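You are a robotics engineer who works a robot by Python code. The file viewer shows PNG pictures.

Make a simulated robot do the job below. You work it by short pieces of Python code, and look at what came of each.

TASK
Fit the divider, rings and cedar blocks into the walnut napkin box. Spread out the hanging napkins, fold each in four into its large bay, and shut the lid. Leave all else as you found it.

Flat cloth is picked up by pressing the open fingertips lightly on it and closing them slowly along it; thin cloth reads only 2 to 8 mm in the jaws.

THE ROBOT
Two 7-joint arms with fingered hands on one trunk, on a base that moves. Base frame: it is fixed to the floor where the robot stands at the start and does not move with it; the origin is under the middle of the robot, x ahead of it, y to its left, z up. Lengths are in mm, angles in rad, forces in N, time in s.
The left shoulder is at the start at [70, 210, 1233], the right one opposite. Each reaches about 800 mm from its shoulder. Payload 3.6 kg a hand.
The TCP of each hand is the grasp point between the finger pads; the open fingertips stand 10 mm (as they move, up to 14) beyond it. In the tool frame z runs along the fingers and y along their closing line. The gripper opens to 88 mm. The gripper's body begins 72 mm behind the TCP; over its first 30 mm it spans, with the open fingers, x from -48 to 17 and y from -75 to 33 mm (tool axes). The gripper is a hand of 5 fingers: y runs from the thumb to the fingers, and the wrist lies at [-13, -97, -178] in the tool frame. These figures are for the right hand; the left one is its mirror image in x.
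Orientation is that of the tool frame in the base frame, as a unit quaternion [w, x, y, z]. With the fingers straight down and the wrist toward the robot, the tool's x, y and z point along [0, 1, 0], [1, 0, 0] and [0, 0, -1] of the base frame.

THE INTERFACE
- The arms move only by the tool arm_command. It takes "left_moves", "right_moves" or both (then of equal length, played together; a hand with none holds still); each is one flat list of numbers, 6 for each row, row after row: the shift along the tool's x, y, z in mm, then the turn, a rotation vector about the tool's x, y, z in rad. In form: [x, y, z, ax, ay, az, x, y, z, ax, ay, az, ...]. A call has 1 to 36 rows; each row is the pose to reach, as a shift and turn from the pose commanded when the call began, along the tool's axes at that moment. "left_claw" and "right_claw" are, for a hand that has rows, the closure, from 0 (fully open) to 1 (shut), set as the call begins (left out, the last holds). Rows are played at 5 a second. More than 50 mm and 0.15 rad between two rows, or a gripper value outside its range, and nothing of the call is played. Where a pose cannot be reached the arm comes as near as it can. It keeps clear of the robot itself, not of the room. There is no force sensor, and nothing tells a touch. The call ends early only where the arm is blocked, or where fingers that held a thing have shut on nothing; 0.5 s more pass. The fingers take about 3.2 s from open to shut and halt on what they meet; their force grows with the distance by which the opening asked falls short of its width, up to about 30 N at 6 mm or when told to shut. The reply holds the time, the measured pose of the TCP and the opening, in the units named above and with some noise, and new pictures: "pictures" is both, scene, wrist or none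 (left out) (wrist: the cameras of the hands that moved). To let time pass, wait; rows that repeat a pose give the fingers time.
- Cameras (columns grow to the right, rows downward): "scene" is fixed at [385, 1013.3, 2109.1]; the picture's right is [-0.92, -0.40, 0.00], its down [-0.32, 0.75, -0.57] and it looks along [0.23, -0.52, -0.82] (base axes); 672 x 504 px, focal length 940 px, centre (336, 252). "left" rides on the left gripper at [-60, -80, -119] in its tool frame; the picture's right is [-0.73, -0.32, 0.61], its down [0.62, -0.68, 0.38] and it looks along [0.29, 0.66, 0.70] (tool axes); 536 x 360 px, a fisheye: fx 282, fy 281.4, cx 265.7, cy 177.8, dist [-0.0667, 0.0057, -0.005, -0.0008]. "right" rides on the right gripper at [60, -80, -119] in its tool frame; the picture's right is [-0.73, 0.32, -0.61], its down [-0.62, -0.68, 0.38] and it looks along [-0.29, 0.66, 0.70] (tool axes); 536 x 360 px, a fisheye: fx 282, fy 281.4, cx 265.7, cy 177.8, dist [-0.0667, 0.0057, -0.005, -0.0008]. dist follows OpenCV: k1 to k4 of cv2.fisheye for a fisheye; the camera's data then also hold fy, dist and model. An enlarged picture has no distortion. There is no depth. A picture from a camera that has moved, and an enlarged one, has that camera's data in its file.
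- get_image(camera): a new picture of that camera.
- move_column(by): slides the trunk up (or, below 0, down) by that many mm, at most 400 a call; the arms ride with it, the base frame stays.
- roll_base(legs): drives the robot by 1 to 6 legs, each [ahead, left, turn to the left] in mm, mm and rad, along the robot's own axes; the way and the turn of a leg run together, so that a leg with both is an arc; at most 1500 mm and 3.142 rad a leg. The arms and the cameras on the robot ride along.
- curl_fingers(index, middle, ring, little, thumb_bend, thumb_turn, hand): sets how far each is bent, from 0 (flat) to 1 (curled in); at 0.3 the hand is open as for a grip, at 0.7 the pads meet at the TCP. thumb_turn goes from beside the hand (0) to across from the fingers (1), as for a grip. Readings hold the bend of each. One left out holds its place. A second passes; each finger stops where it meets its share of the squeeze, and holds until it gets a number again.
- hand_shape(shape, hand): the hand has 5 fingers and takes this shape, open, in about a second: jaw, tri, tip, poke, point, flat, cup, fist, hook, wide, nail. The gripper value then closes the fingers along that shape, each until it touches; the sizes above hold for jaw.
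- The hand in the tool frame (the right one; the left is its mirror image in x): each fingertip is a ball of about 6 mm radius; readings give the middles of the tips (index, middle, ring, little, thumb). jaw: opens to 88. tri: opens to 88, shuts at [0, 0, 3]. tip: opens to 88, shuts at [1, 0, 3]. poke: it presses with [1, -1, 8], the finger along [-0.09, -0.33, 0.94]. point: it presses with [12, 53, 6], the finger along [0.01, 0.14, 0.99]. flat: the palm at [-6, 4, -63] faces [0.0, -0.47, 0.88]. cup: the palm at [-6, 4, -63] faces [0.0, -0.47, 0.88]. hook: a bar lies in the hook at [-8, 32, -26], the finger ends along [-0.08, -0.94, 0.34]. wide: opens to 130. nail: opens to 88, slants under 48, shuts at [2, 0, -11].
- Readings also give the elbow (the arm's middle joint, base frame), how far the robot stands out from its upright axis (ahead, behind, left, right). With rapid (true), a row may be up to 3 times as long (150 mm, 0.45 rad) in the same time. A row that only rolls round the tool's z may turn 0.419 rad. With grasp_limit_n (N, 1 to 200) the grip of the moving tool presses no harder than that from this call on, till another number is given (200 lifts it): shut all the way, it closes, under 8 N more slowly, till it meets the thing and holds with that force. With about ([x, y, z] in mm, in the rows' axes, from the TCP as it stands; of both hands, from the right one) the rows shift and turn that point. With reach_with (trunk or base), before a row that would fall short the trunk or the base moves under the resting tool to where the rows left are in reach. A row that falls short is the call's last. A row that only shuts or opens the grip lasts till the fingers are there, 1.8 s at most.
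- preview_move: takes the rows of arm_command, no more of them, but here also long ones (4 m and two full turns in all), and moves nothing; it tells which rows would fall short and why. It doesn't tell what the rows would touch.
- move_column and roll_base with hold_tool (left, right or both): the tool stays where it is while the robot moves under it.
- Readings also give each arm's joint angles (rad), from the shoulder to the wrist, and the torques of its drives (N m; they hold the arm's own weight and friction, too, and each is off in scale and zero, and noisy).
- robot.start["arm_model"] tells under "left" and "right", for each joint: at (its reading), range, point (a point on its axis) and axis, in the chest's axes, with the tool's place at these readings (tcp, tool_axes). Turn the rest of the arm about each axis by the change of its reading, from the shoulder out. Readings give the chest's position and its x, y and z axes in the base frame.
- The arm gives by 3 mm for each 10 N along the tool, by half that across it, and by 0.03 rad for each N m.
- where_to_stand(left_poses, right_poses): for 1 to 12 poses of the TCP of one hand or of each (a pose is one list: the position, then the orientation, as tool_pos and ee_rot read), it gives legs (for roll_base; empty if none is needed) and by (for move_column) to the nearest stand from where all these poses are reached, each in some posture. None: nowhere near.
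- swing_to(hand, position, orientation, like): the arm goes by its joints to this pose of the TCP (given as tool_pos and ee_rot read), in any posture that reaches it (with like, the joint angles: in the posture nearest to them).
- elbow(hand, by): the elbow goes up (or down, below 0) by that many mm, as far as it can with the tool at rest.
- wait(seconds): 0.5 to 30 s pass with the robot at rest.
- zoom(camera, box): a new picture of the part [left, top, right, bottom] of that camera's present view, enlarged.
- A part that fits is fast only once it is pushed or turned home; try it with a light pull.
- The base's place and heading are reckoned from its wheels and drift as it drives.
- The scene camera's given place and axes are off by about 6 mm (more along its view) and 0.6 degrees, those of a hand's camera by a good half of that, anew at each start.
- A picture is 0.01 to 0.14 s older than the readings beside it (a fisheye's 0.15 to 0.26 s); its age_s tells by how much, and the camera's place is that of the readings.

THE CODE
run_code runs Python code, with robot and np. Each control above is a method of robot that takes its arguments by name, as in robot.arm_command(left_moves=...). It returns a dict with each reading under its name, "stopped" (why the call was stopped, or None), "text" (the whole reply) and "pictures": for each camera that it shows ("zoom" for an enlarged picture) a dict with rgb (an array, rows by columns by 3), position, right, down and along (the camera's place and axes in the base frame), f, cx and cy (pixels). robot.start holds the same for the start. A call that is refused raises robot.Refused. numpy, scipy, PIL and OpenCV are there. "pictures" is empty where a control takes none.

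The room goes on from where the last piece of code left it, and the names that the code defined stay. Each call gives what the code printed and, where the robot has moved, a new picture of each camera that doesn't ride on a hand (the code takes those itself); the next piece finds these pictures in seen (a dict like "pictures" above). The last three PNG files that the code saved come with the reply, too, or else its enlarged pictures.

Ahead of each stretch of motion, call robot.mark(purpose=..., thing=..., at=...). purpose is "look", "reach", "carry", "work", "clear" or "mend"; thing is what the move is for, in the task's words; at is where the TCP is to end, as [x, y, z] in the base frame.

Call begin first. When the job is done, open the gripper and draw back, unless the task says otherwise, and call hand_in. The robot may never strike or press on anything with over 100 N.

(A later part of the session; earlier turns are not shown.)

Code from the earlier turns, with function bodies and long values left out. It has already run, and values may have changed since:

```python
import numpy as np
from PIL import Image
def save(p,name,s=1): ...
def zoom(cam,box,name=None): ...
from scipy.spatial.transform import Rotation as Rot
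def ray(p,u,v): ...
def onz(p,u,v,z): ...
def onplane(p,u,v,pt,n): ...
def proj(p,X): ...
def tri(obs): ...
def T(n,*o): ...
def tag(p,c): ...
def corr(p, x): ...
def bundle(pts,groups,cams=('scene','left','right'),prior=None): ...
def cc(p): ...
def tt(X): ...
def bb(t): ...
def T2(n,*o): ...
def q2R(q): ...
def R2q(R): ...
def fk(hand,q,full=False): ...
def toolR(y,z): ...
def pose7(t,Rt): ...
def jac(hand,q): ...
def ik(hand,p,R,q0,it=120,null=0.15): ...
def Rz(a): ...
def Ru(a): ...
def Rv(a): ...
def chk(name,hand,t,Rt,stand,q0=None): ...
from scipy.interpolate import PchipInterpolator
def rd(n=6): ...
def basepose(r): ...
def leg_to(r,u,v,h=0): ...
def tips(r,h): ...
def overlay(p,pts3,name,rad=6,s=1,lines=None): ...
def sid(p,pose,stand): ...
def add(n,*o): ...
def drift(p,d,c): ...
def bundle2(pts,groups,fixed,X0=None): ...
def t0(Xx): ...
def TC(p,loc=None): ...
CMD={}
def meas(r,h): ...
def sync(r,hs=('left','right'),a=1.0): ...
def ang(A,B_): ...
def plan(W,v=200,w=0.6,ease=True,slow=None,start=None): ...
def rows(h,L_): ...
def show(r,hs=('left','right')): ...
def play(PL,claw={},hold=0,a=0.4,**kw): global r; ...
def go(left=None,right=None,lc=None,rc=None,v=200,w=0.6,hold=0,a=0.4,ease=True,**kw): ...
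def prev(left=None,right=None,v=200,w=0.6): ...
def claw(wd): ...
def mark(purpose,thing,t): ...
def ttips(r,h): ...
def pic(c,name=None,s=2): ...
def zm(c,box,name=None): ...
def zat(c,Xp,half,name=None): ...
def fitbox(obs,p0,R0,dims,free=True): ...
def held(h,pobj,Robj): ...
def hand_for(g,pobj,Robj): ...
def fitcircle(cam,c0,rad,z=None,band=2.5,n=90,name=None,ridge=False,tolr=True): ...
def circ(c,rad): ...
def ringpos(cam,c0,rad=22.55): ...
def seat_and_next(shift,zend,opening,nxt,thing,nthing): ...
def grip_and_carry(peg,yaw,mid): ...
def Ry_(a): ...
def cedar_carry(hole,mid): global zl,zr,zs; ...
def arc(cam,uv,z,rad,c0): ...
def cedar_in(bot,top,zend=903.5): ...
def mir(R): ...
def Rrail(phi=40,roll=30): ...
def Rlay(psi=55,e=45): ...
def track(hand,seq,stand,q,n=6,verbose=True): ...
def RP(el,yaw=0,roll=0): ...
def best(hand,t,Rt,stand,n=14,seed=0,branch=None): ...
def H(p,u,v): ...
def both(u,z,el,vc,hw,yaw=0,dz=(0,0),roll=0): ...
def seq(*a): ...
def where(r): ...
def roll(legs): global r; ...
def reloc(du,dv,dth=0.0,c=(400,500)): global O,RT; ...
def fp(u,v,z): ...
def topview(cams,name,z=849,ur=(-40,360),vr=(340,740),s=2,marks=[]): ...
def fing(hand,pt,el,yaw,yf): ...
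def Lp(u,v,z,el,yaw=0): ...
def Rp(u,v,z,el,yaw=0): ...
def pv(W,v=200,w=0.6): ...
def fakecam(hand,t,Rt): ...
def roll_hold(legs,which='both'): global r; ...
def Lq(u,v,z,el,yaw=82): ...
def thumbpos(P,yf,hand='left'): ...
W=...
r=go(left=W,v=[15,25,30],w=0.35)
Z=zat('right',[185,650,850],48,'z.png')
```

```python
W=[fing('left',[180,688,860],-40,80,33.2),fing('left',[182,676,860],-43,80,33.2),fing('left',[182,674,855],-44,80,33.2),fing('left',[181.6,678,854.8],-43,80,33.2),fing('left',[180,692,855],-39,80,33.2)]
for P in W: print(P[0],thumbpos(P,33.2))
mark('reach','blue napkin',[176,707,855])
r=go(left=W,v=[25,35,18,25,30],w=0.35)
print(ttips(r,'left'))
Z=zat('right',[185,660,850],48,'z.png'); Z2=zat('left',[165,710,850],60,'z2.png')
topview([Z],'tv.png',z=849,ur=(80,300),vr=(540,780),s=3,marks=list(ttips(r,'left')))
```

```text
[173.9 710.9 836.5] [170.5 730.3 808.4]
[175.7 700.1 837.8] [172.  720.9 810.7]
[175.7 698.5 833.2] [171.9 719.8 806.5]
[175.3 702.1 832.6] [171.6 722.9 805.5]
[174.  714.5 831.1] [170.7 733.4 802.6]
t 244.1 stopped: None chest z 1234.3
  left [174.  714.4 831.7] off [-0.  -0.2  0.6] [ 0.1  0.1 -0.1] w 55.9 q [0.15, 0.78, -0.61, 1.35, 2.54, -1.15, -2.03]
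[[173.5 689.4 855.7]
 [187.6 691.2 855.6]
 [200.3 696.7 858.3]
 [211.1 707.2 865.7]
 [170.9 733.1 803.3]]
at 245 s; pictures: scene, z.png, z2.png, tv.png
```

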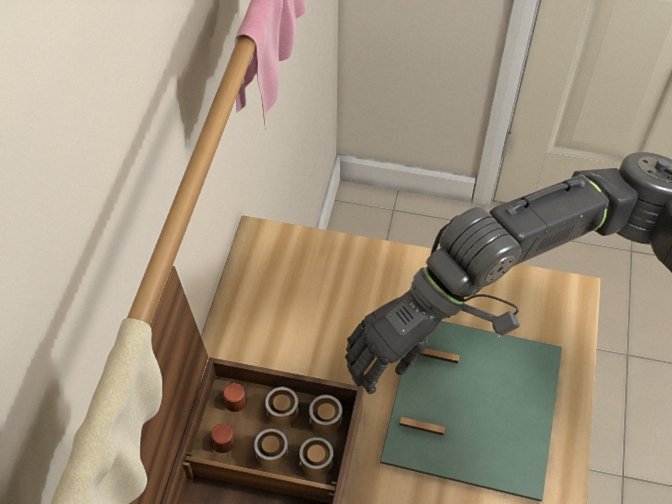

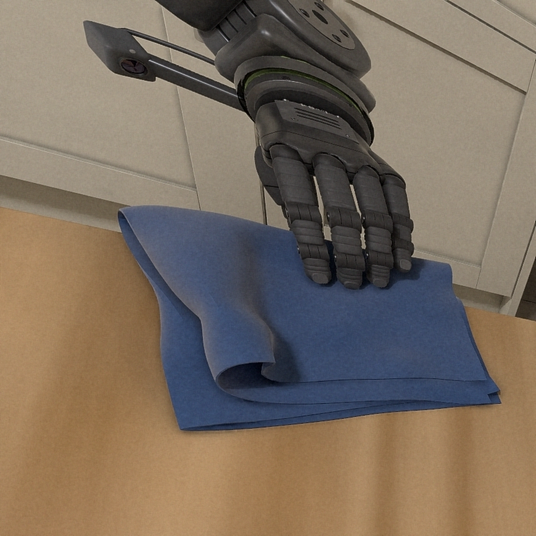

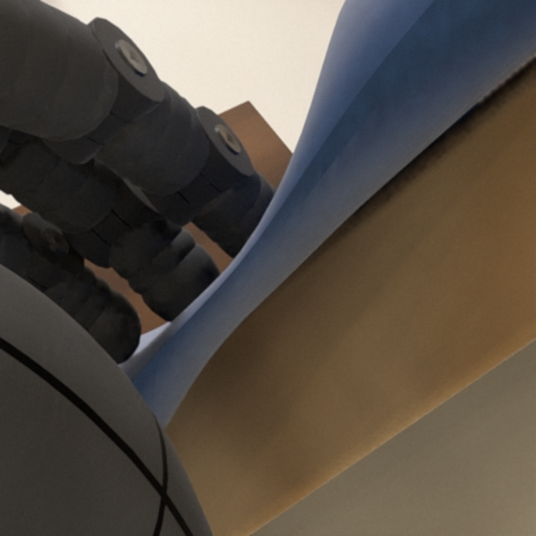

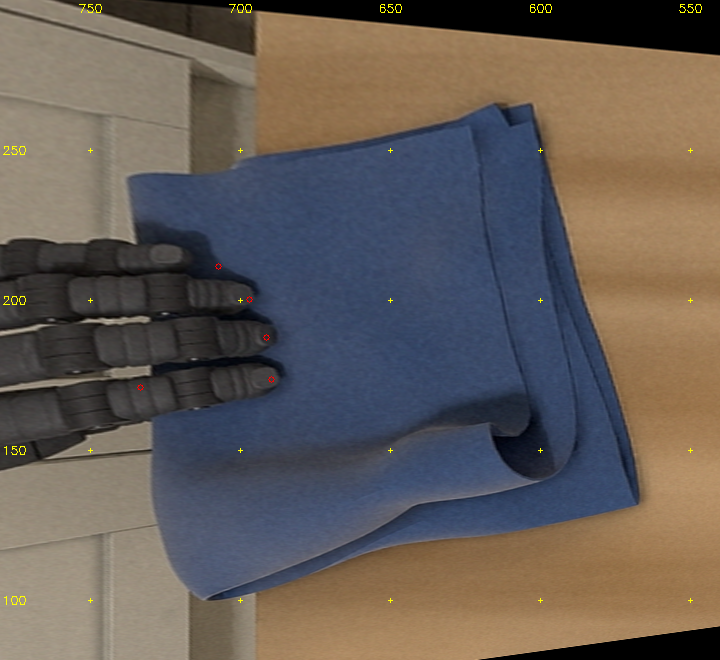

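```python
def edge_pinch(u,yaw=80,el=-38,ve=698):
    p0,R0=CMD['left']; R1=mir(RP(el,yaw))
    K=np.array([p0,[u,ve+11,846],[u+1,ve+2.5,855],[u+1,ve+4,855.5],[u+0.5,ve+8,856]]); 
    f=PchipInterpolator([0,3,6,9,12],K)
    return [(f(i),Rot.from_rotvec(min(1,i/3)*Rot.from_matrix(R1@R0.T).as_rotvec()).as_matrix()@R0) for i in range(1,13)]
r=play({'left':edge_pinch(175)},{'left':1.0},grasp_limit_n=10)
print(ttips(r,'left'))
Z=zat('right',[185,660,850],48,'z.png'); Z2=zat('left',[175,706,856],60,'z2.png')
```

```text
t 247.8 stopped: None chest z 1234.5
  left [175.  706.6 856.4] off [-0.5  0.6  0.4] [ 0.  -0.3 -0. ] w 1.1 q [0.11, 0.78, -0.53, 1.45, 2.5, -1.13, -1.96]
[[171.8 698.6 857.5]
 [187.6 689.7 876.3]
 [198.7 705.4 863.4]
 [210.3 713.7 870.8]
 [175.8 706.7 849.6]]
at 248 s; pictures: scene, z.png, z2.png
```

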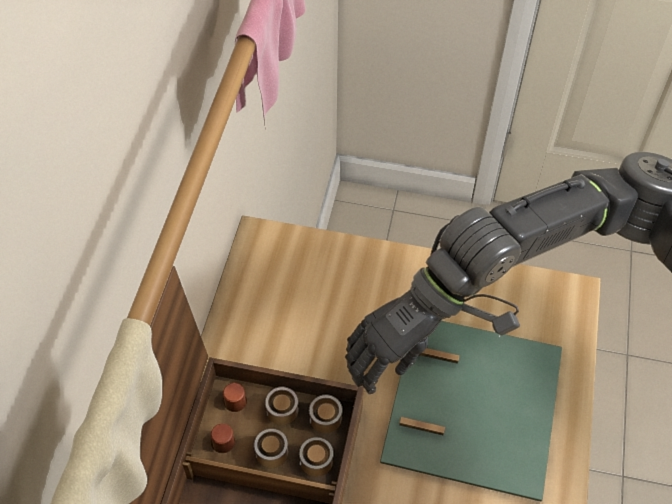

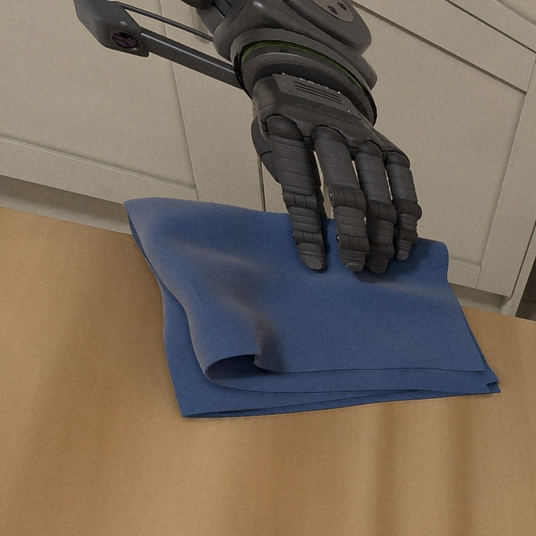

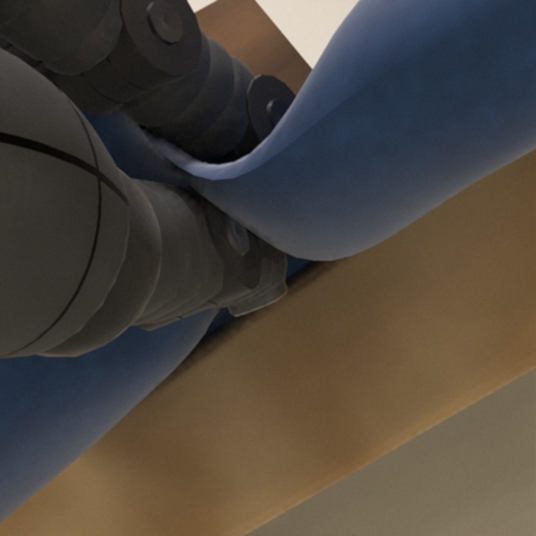

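```python
Wa=[Lq(175,706,868,-40,80),Lq(178,690,915,-46,78),Lq(195,650,990,-56,66)]
Wb=[Lq(270,595,1050,-60,40),Lq(430,545,1060,-62,10),Lq(510,541,1035,-62,5),Lq(510,540,985,-62,5),Lq(480,540,945,-68,5),Lq(415,540,890,-80,5),Lq(398,540,878,-85,5)]
prev(left=Wa+Wb,v=150,w=0.6)
mark('carry','blue napkin',Wb[-1][0])
r=go(left=Wa,v=[50,90,120],w=0.5)
print(ttips(r,'left'))
Z=zat('right',[190,630,930],70,'z.png'); Lc=pic('left','l.png')
```

```text
27 rows: every row is in reach
left fingertips at the last pose, as now bent (base frame): [[601.0, 676.0, 874.0], [618.0, 698.0, 878.0], [601.0, 709.0, 878.0], [600.0, 722.0, 888.0], [601.0, 690.0, 877.0]]
t 251.2 stopped: None chest z 1234.6
  left [195.6 649.9 990. ] off [ 0.6 -0.1 -0. ] [-0.  -0.1  0. ] w 0.0 q [0.53, 1.14, -0.91, 2.16, 1.82, -0.37, -0.8]
[[ 187.8  642.2  988.8]
 [ 212.8  635.6 1001.7]
 [ 219.   653.5  994. ]
 [ 229.9  662.7 1003.6]
 [ 202.7  646.6  992.8]]
at 252 s; pictures: scene, z.png, l.png
```

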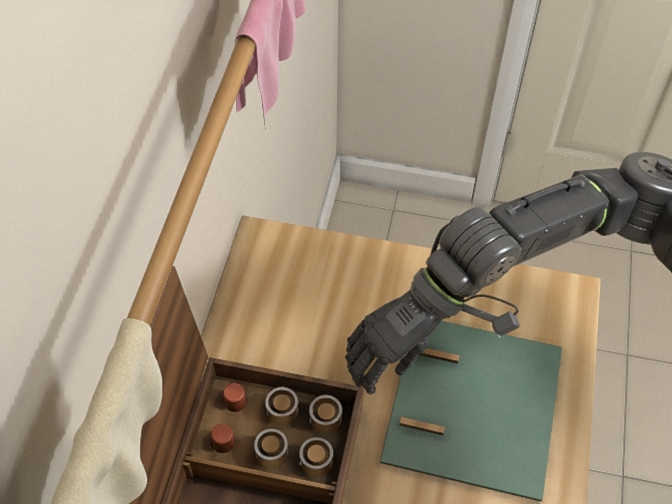

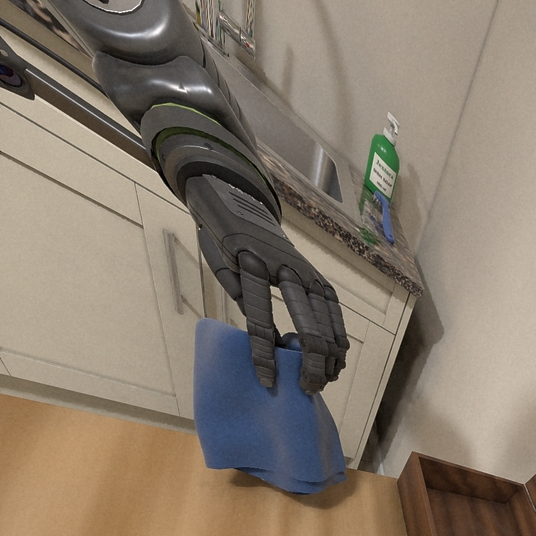

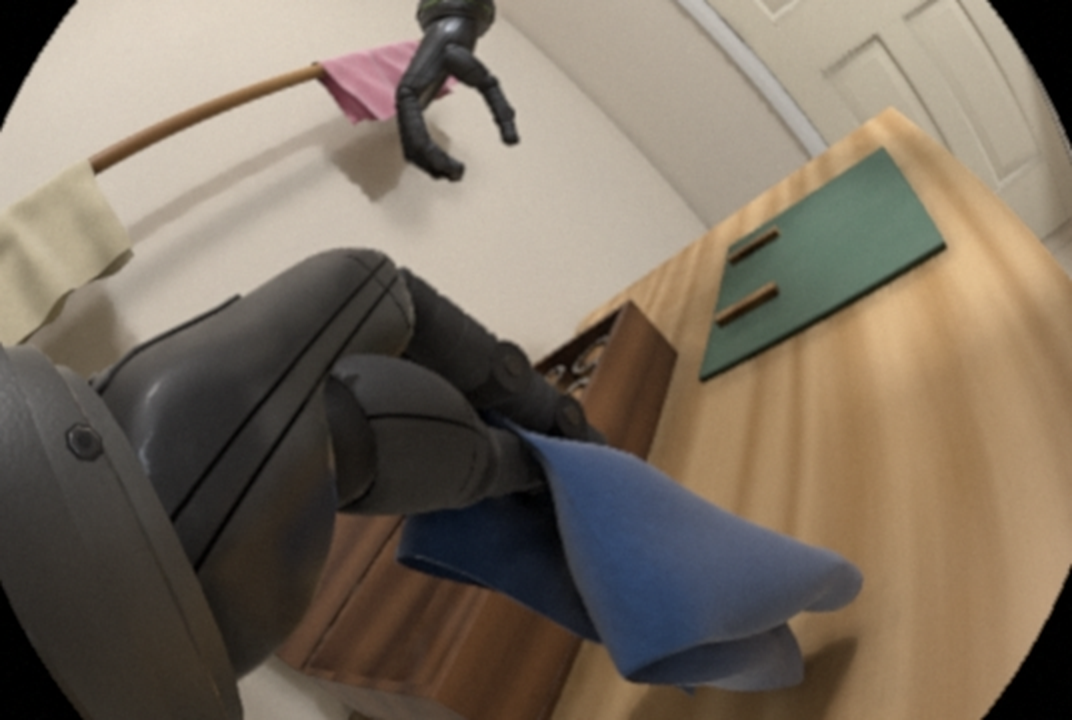

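```python
Z=zat('right',[190,630,935],45,'z.png'); Z2=zat('left',[190,630,930],110,'z2.png')
print(r['text'][:1800])
```

```text
time_s: 251.2
left_tool_pos: [375.6, 750.3, 990.0]
left_ee_rot: [0.278, 0.909, 0.296, 0.091]
left_gripper_width: 0.0
left_shape: jaw
left_bend: [0.7, 0.55, 0.69, 0.7, 0.32, 1.0]
left_fingertips: [[-10.2, 2.6, 3.2], [9.9, 23.2, 1.5], [22.9, 7.4, 0.2], [36.6, 9.5, -9.9], [5.2, 6.5, 1.0]]
left_joint angles: [0.529, 1.145, -0.913, 2.159, 1.822, -0.368, -0.798]
left_joint torques: [11.77, 4.19, 7.29, 2.46, 0.27, 0.64, 0.05]
left_elbow: [36.0, 1065.0, 1116.0]
right_tool_pos: [535.3, 508.2, 1099.8]
right_ee_rot: [0.025, 0.281, 0.956, 0.085]
right_gripper_width: 33.0
right_shape: jaw
right_bend: [0.54, 0.55, 0.54, 0.55, 0.55, 1.0]
right_fingertips: [[4.8, 23.1, 3.5], [-9.0, 23.4, 2.6], [-23.1, 23.3, 0.1], [-35.8, 24.9, -10.8], [-0.3, -24.1, 2.5]]
right_joint angles: [1.11, 1.007, -0.915, 1.96, 1.382, -1.073, 0.07]
right_joint torques: [10.79, 3.4, 6.55, 1.1, 0.07, 0.46, 0.09]
right_elbow: [315.0, 166.0, 1169.0]
left joints allow a turn about the tool's z of: [4.363, 0.0]
trunk travel left (down, up): [-770.0, 170.0]
robot x, y, heading: [-20.0, 561.9, 0.215]
stands out: [580.0, 270.0, 550.0, 530.0]
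chest position: [-15.9, 562.3, 1234.6]
chest axes: [[0.9774, 0.2113, -0.0023], [-0.2113, 0.9774, -0.0001], [0.0023, 0.0006, 1.0]]
at 253 s; pictures: z.png, z2.png
```

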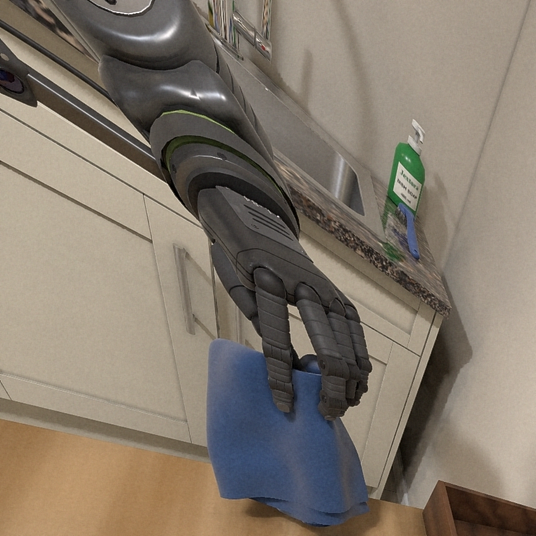

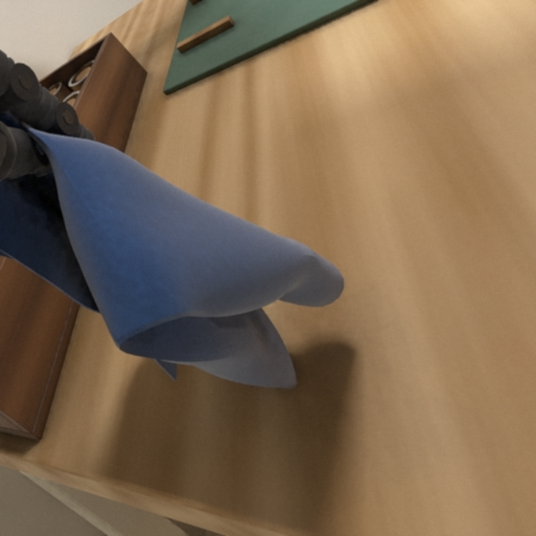

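```python
Wb=[Lq(240,615,1052,-60,48),Lq(350,565,1072,-62,22),Lq(470,543,1066,-62,6),Lq(505,541,1030,-62,4)]
r=go(left=Wb,v=150,w=0.55)
print(ttips(r,'left'))
Rc=pic('right','r.png'); Lc=pic('left','l.png'); Z=zat('right',[500,540,950],75,'z.png')
```

```text
t 257.0 stopped: None chest z 1234.3
  left [ 505.1  541.3 1028.9] off [ 0.1  0.3 -1.1] [ 0.1  0.  -0. ] w 0.0 q [1.03, 0.05, -0.9, 1.12, -0.01, -0.96, 0.87]
[[ 506.9  532.1 1027.7]
 [ 526.9  549.6 1038.5]
 [ 513.3  563.6 1032.2]
 [ 511.4  577.5 1042.2]
 [ 511.4  546.5 1032.2]]
at 257 s; pictures: scene, r.png, l.png, z.png
```

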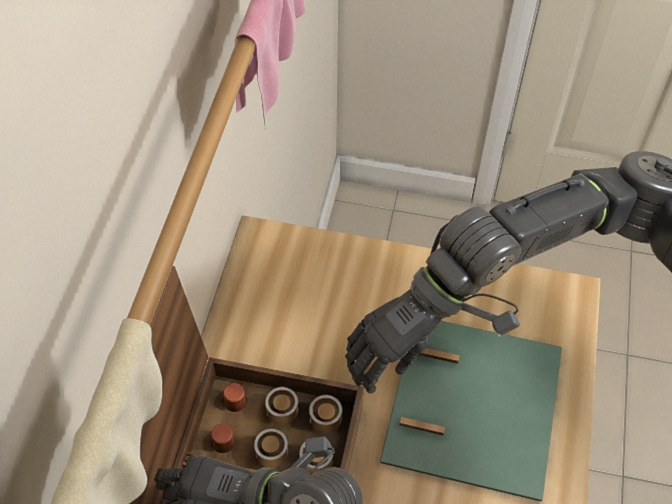

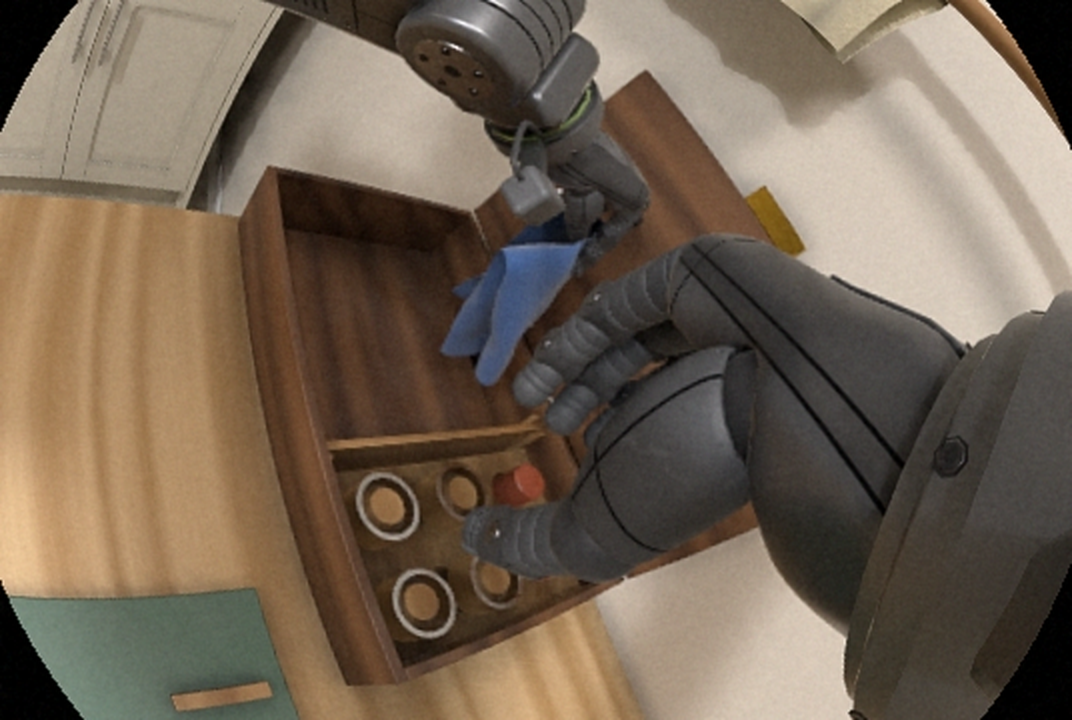

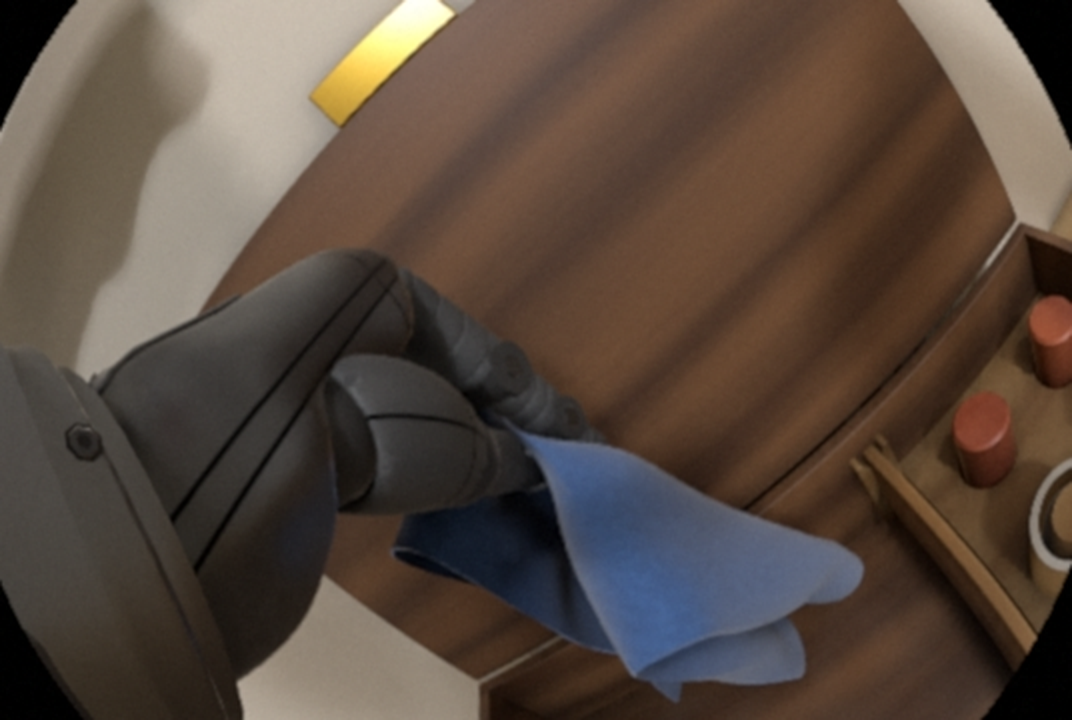

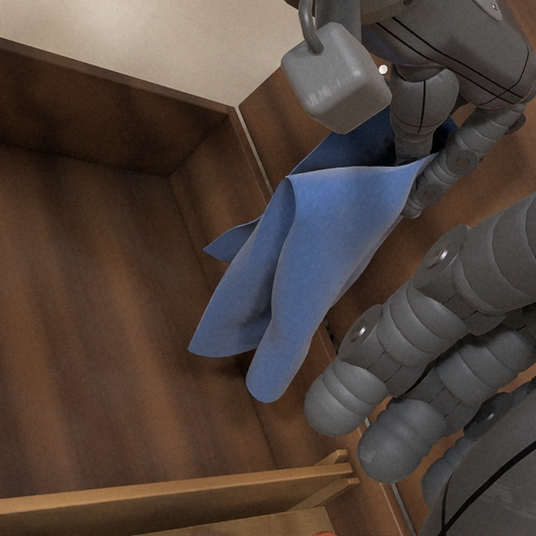

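```python
for n,a,b in [('low near',(188,350),(803,678)),('tube end',(265,402),(862,575)),('far corners',(203,250),(678,700)),('fold near',(288,177),(635,678))]:
    print(n,tri([(Z,*a),H(Lc,*b)]))
```

```text
low near (array([484.1, 534.5, 891.8]), [1.3, 1.3])
tube end (array([495.4, 492.3, 916.5]), [2.3, 2.3])
far corners (array([493.5, 578.3, 916.8]), [0.5, 0.5])
fold near (array([ 437.5,  534.6, 1022.8]), [1.1, 1.1])
at 257 s; pictures: none, as the robot has not moved
```

```python
def ondist(ob,P,dist):
    o,d=ray(*ob); b=d@(o-P); c=(o-P)@(o-P)-dist**2; s=np.sqrt(max(b*b-c,0)); return [o+d*(-b-s),o+d*(-b+s)]
print(ondist(H(Lc,395,550),np.array([510,546,1031.]),72))
Wc=[Lq(515,540,1000,-60,-12),Lq(508,540,975,-60,-18),Lq(480,543,945,-64,-18)]
Wd=[Lq(430,546,900,-74,-14),Lq(402,547,880,-84,-8)]
prev(left=Wc+Wd,v=100,w=0.5)
overlay(Lc,[],'l.png',s=2,lines=[[[339,460,855],[550,460,855],[550,681,855],[339,681,855]],[[550,315,919],[550,500,919],[550,681,919]],[[339,460,906],[450,460,906],[550,460,906]]])
overlay(Rc,[],'r.png',s=2,lines=[[[339,460,855],[550,460,855],[550,681,855],[339,681,855]],[[550,681,919],[450,681,919],[339,681,919],[339,500,919],[339,315,919]],[[339,460,906],[450,460,906],[550,460,906]]])
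```

```text
[array([ 448.1,  547.8, 1067.7]), array([ 530.4,  615. , 1029.9])]
15 rows: every row is in reach
left fingertips at the last pose, as now bent (base frame): [[603.0, 685.0, 877.0], [617.0, 710.0, 880.0], [597.0, 717.0, 881.0], [594.0, 730.0, 891.0], [603.0, 701.0, 881.0]]
at 257 s; pictures: scene, l.png, r.png
```

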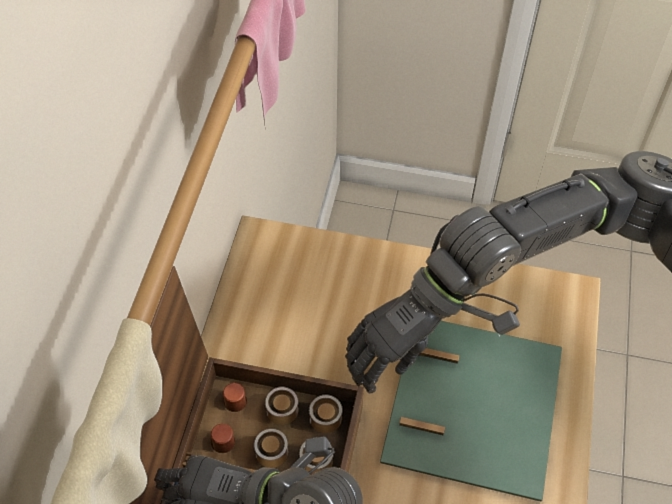

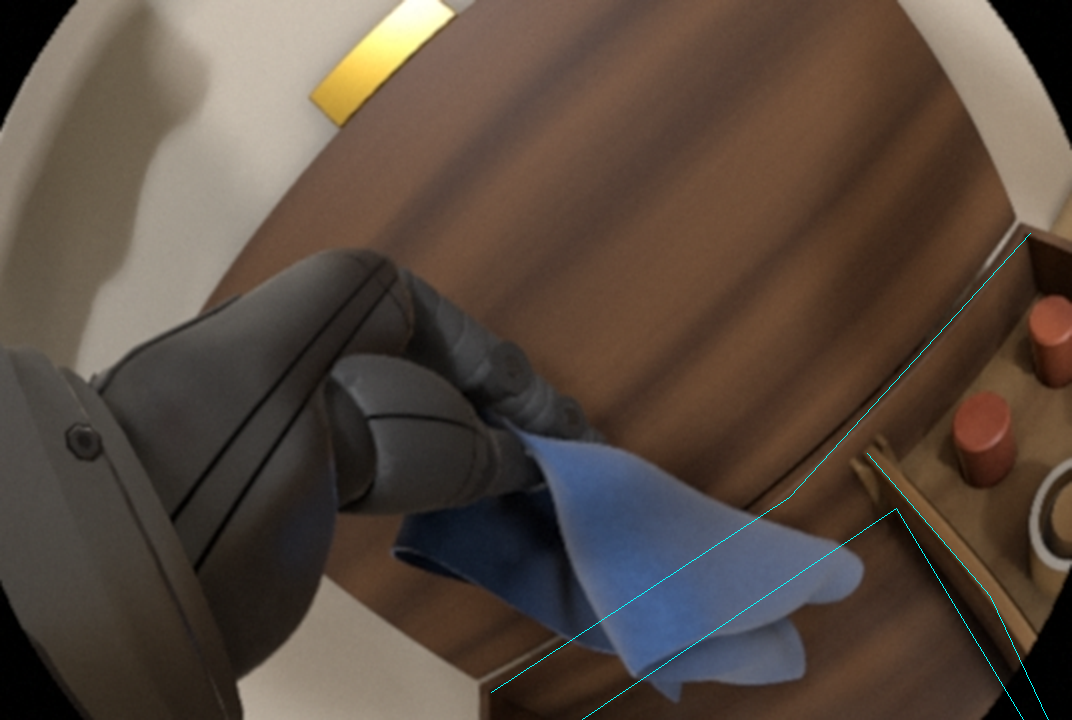

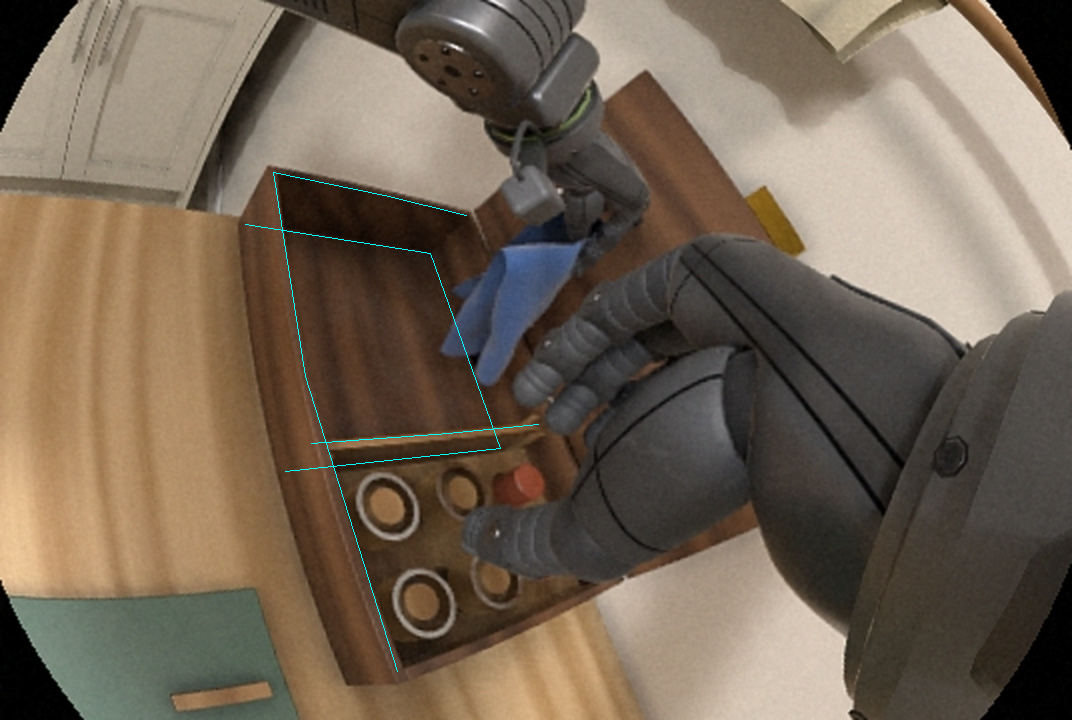

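```python
Wc=[Lq(516,533,1005,-60,-14),Lq(512,530,982,-60,-22),Lq(490,536,958,-62,-24),Lq(462,544,935,-66,-24)]
prev(left=Wc,v=80,w=0.5)
r=go(left=Wc,v=70,w=0.45)
Rc=pic('right'); Lc=pic('left','l.png'); Z=zat('right',[470,540,890],65,'z.png')
```

```text
12 rows: every row is in reach
left fingertips at the last pose, as now bent (base frame): [[665.0, 697.0, 933.0], [670.0, 724.0, 942.0], [650.0, 725.0, 938.0], [640.0, 734.0, 948.0], [660.0, 711.0, 938.0]]
t 260.8 stopped: None chest z 1234.1
  left [461.6 544.6 934.8] off [-0.4  0.6 -0.2] [0.2 0.2 0.3] w 0.0 q [1.18, -0.06, -1.49, 0.88, 0.11, -1.33, 1.63]
at 261 s; pictures: scene, l.png, z.png
```

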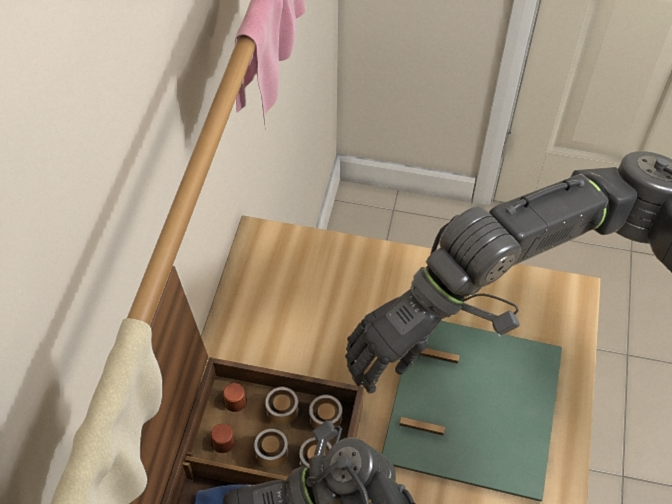

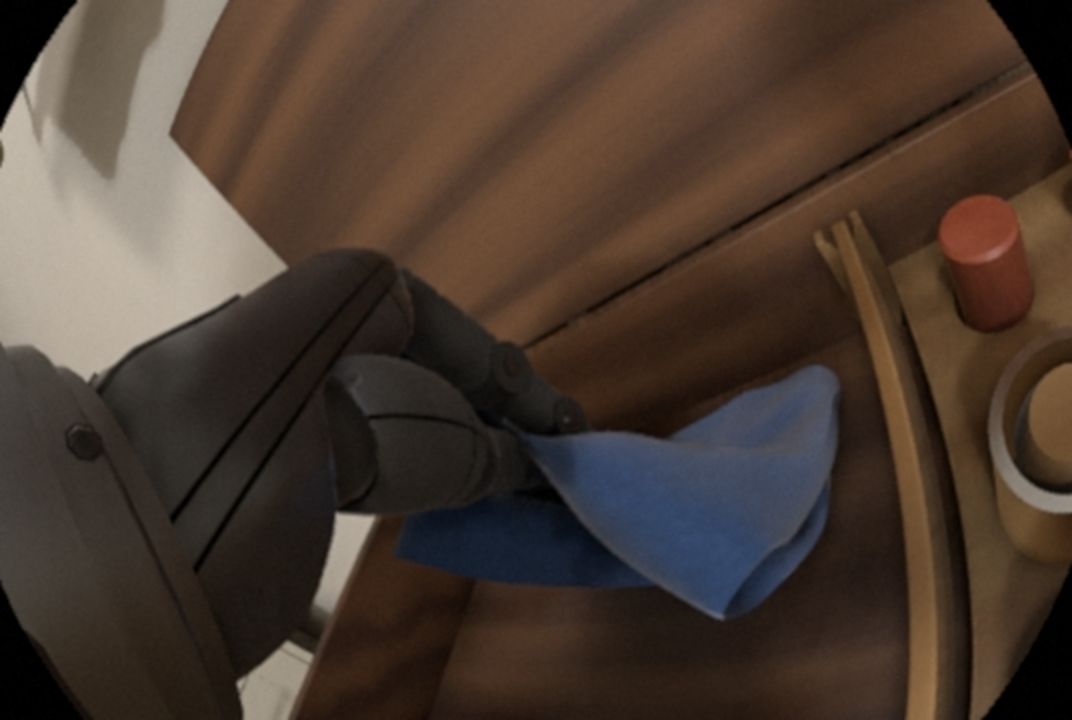

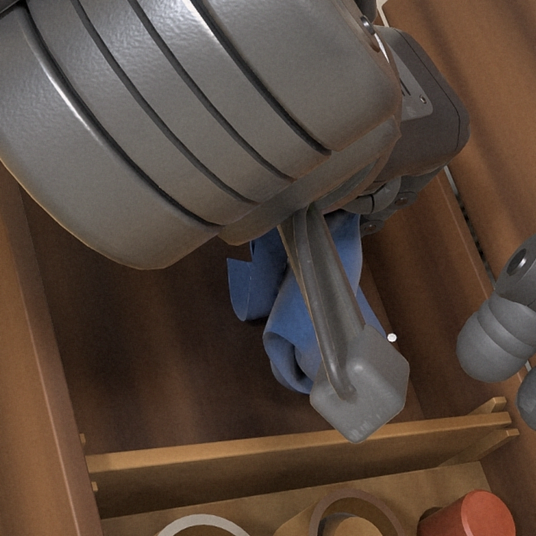

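```python
Z=zm('right',[190,140,280,230],'z.png'); Z2=zm('left',[180,130,440,350],'z2.png')
def bright(p,name,g=0.55,s=2):
    a=np.asarray(p['rgb']).astype(float)/255; Image.fromarray((255*a**g).astype(np.uint8)).resize((a.shape[1]*s,a.shape[0]*s),Image.LANCZOS).save(name)
bright(Z,'z.png'); bright(Z2,'z2.png')
```

```text
at 261 s; pictures: z.png, z2.png
```

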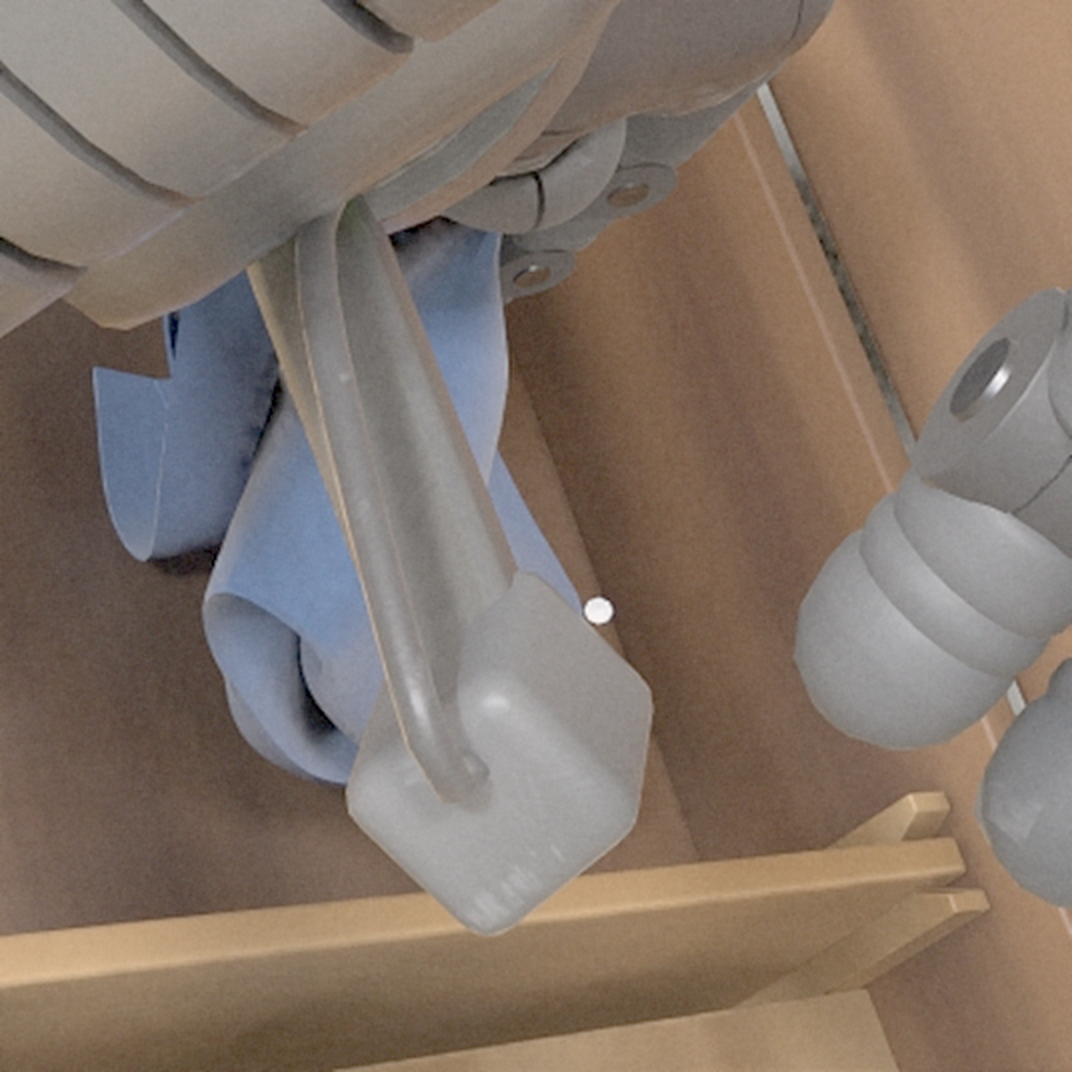

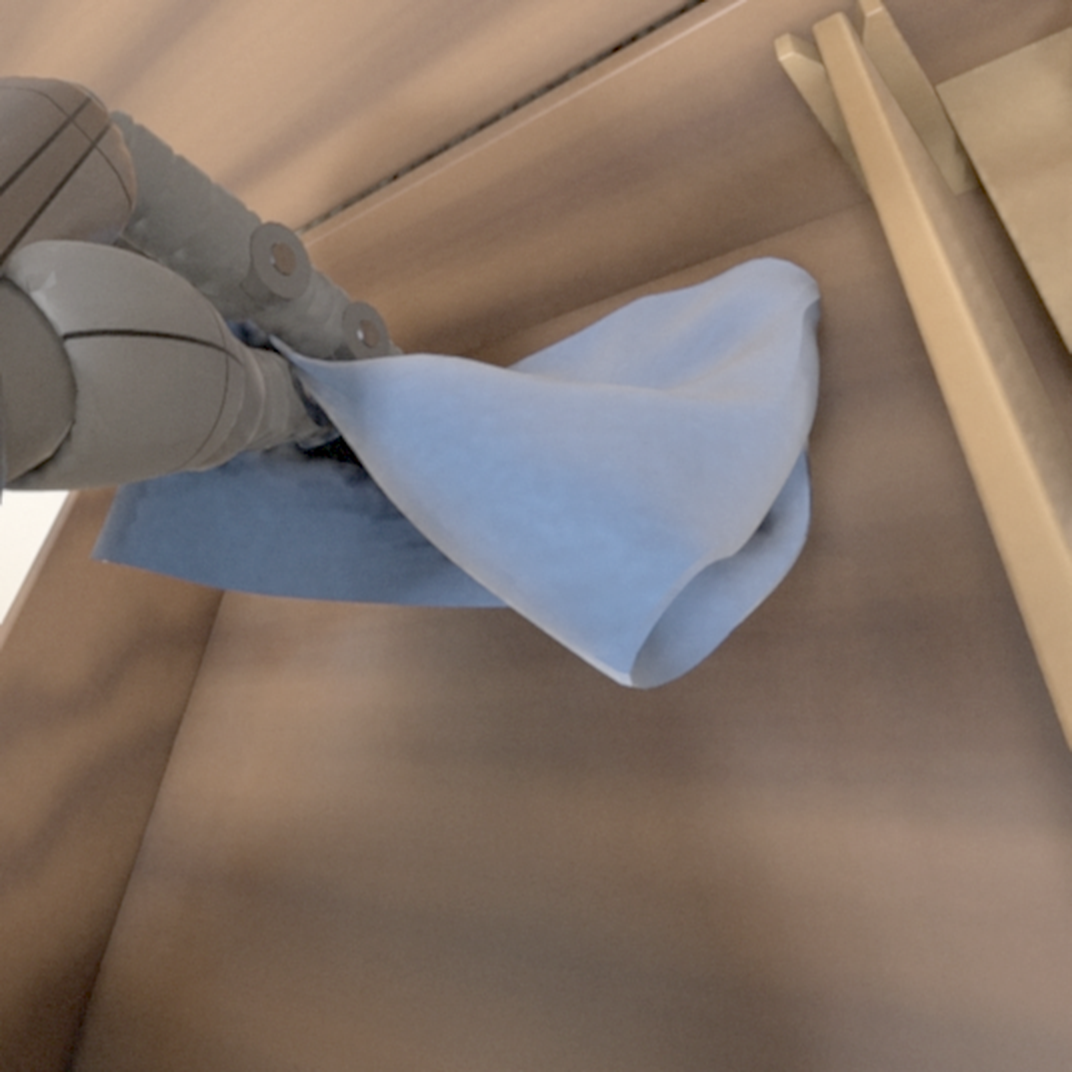

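```python
for n,a in [('tip',(93,368)),('bend',(145,560)),('notch',(168,378)),('tube end',(580,610)),('low near',(330,780))]:
    print(n,[onz(*H(Z,*a),z) for z in (857,870,890)])
print('fold near',tri([H(Z,212,597),H(Z2,635,686)]))
print('tube end',[onz(*H(Z2,815,290),z) for z in (857,870,890)])
print('far fold',ondist(H(Z2,93,558),np.array([464,550,938.]),72))
print('far edge',[onz(*H(Z2,505,605),z) for z in (857,870,890)])
```

```text
tip [array([466.3, 566.5, 857. ]), array([455.8, 558.3, 870. ]), array([439.6, 545.7, 890. ])]
bend [array([464.9, 534.1, 857. ]), array([454.4, 527.2, 870. ]), array([438.3, 516.5, 890. ])]
notch [array([479.4, 565.3, 857. ]), array([468.3, 557.2, 870. ]), array([451.3, 544.7, 890. ])]
tube end [array([546.3, 524.7, 857. ]), array([532.7, 518.1, 870. ]), array([511.9, 507.9, 890. ])]
low near [array([485. , 497.7, 857. ]), array([473.8, 492.2, 870. ]), array([456.5, 483.6, 890. ])]
fold near (array([415.5, 492.1, 928.3]), [0.9, 0.9])
tube end [array([531.2, 487.3, 857. ]), array([518.5, 483.7, 870. ]), array([499.1, 478.2, 890. ])]
far fold [array([409.5, 524.2, 977.4]), array([445.2, 619.4, 934.9])]
far edge [array([465.7, 566.4, 857. ]), array([458.5, 556.2, 870. ]), array([447.5, 540.6, 890. ])]
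at 261 s; pictures: none, as the robot has not moved
```

```python
mark('mend','blue napkin',CMD['left'][0])
r=robot.curl_fingers(index=0.72,middle=0.72,thumb_bend=0.72,hand='left')
print(r['left_bend'],r['left_fingertips'],r['left_gripper_width'])
Z=zm('right',[190,140,280,230]); Z2=zm('left',[180,130,440,350])
bright(Z,'z.png'); bright(Z2,'z2.png')
```

```text
[0.59, 0.68, 0.69, 0.7, 0.7, 1.0] [[-7.6, 11.9, 5.8], [10.0, 8.9, 3.2], [22.9, 7.4, 0.2], [36.6, 9.5, -9.9], [2.2, -3.6, 1.6]] 4.2
at 262 s; pictures: scene, z.png, z2.png
```

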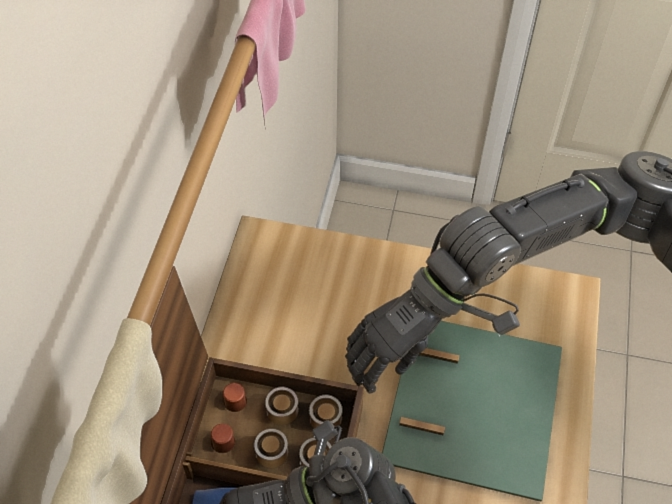

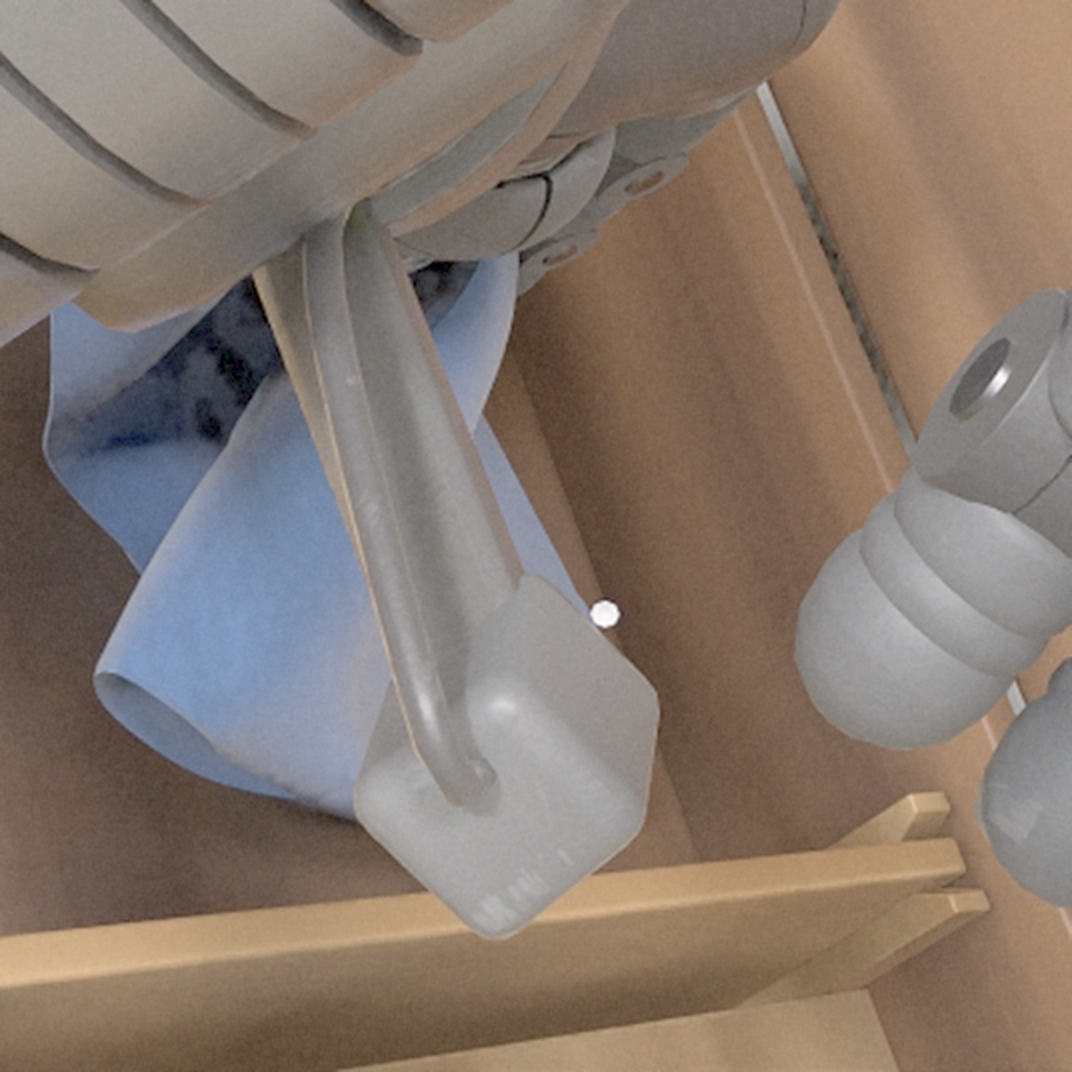

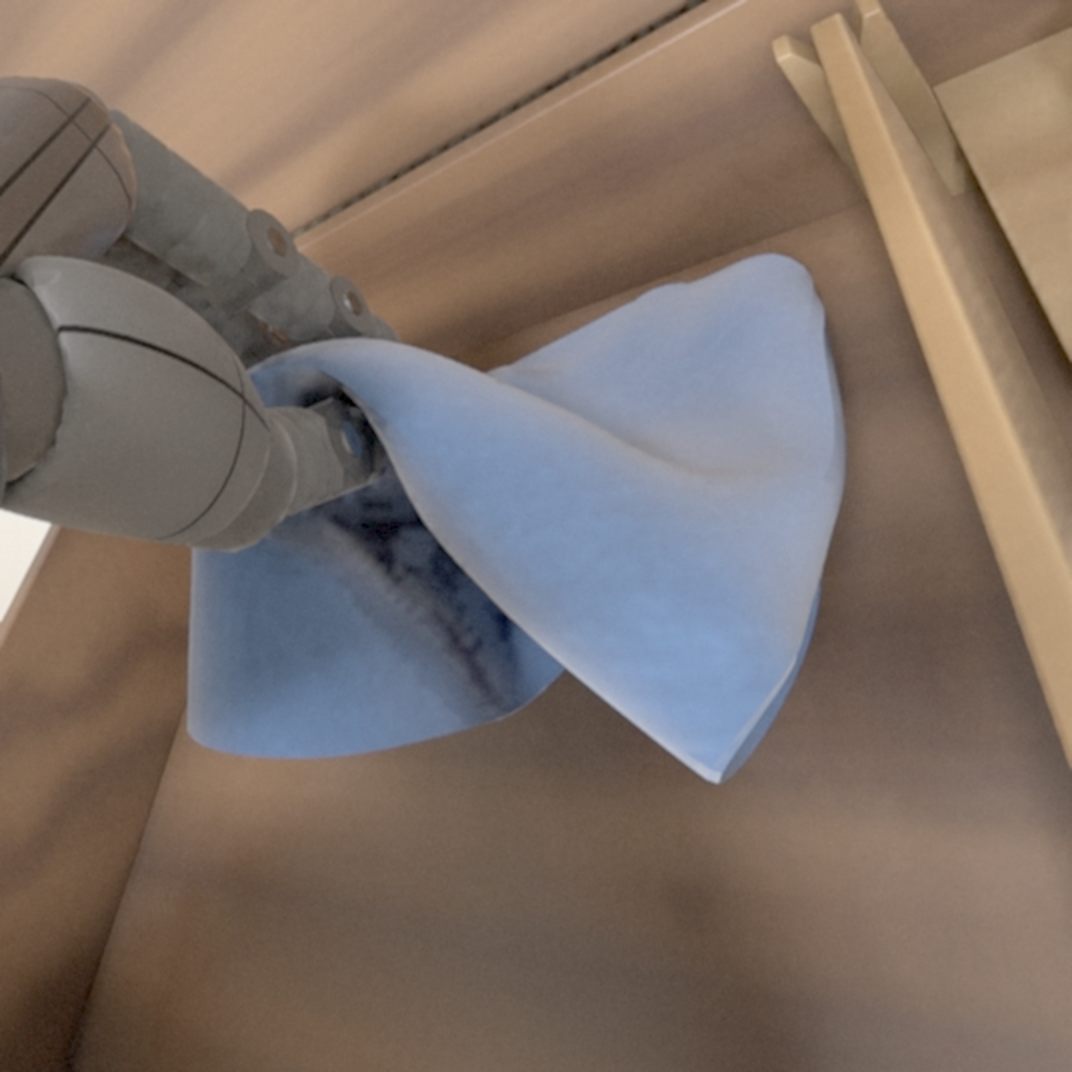

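```python
Z=zm('right',[180,140,280,240]); Z2=zm('left',[180,130,440,360])
bright(Z,'z.png'); bright(Z2,'z2.png')
```

```text
at 263 s; pictures: z.png, z2.png
```

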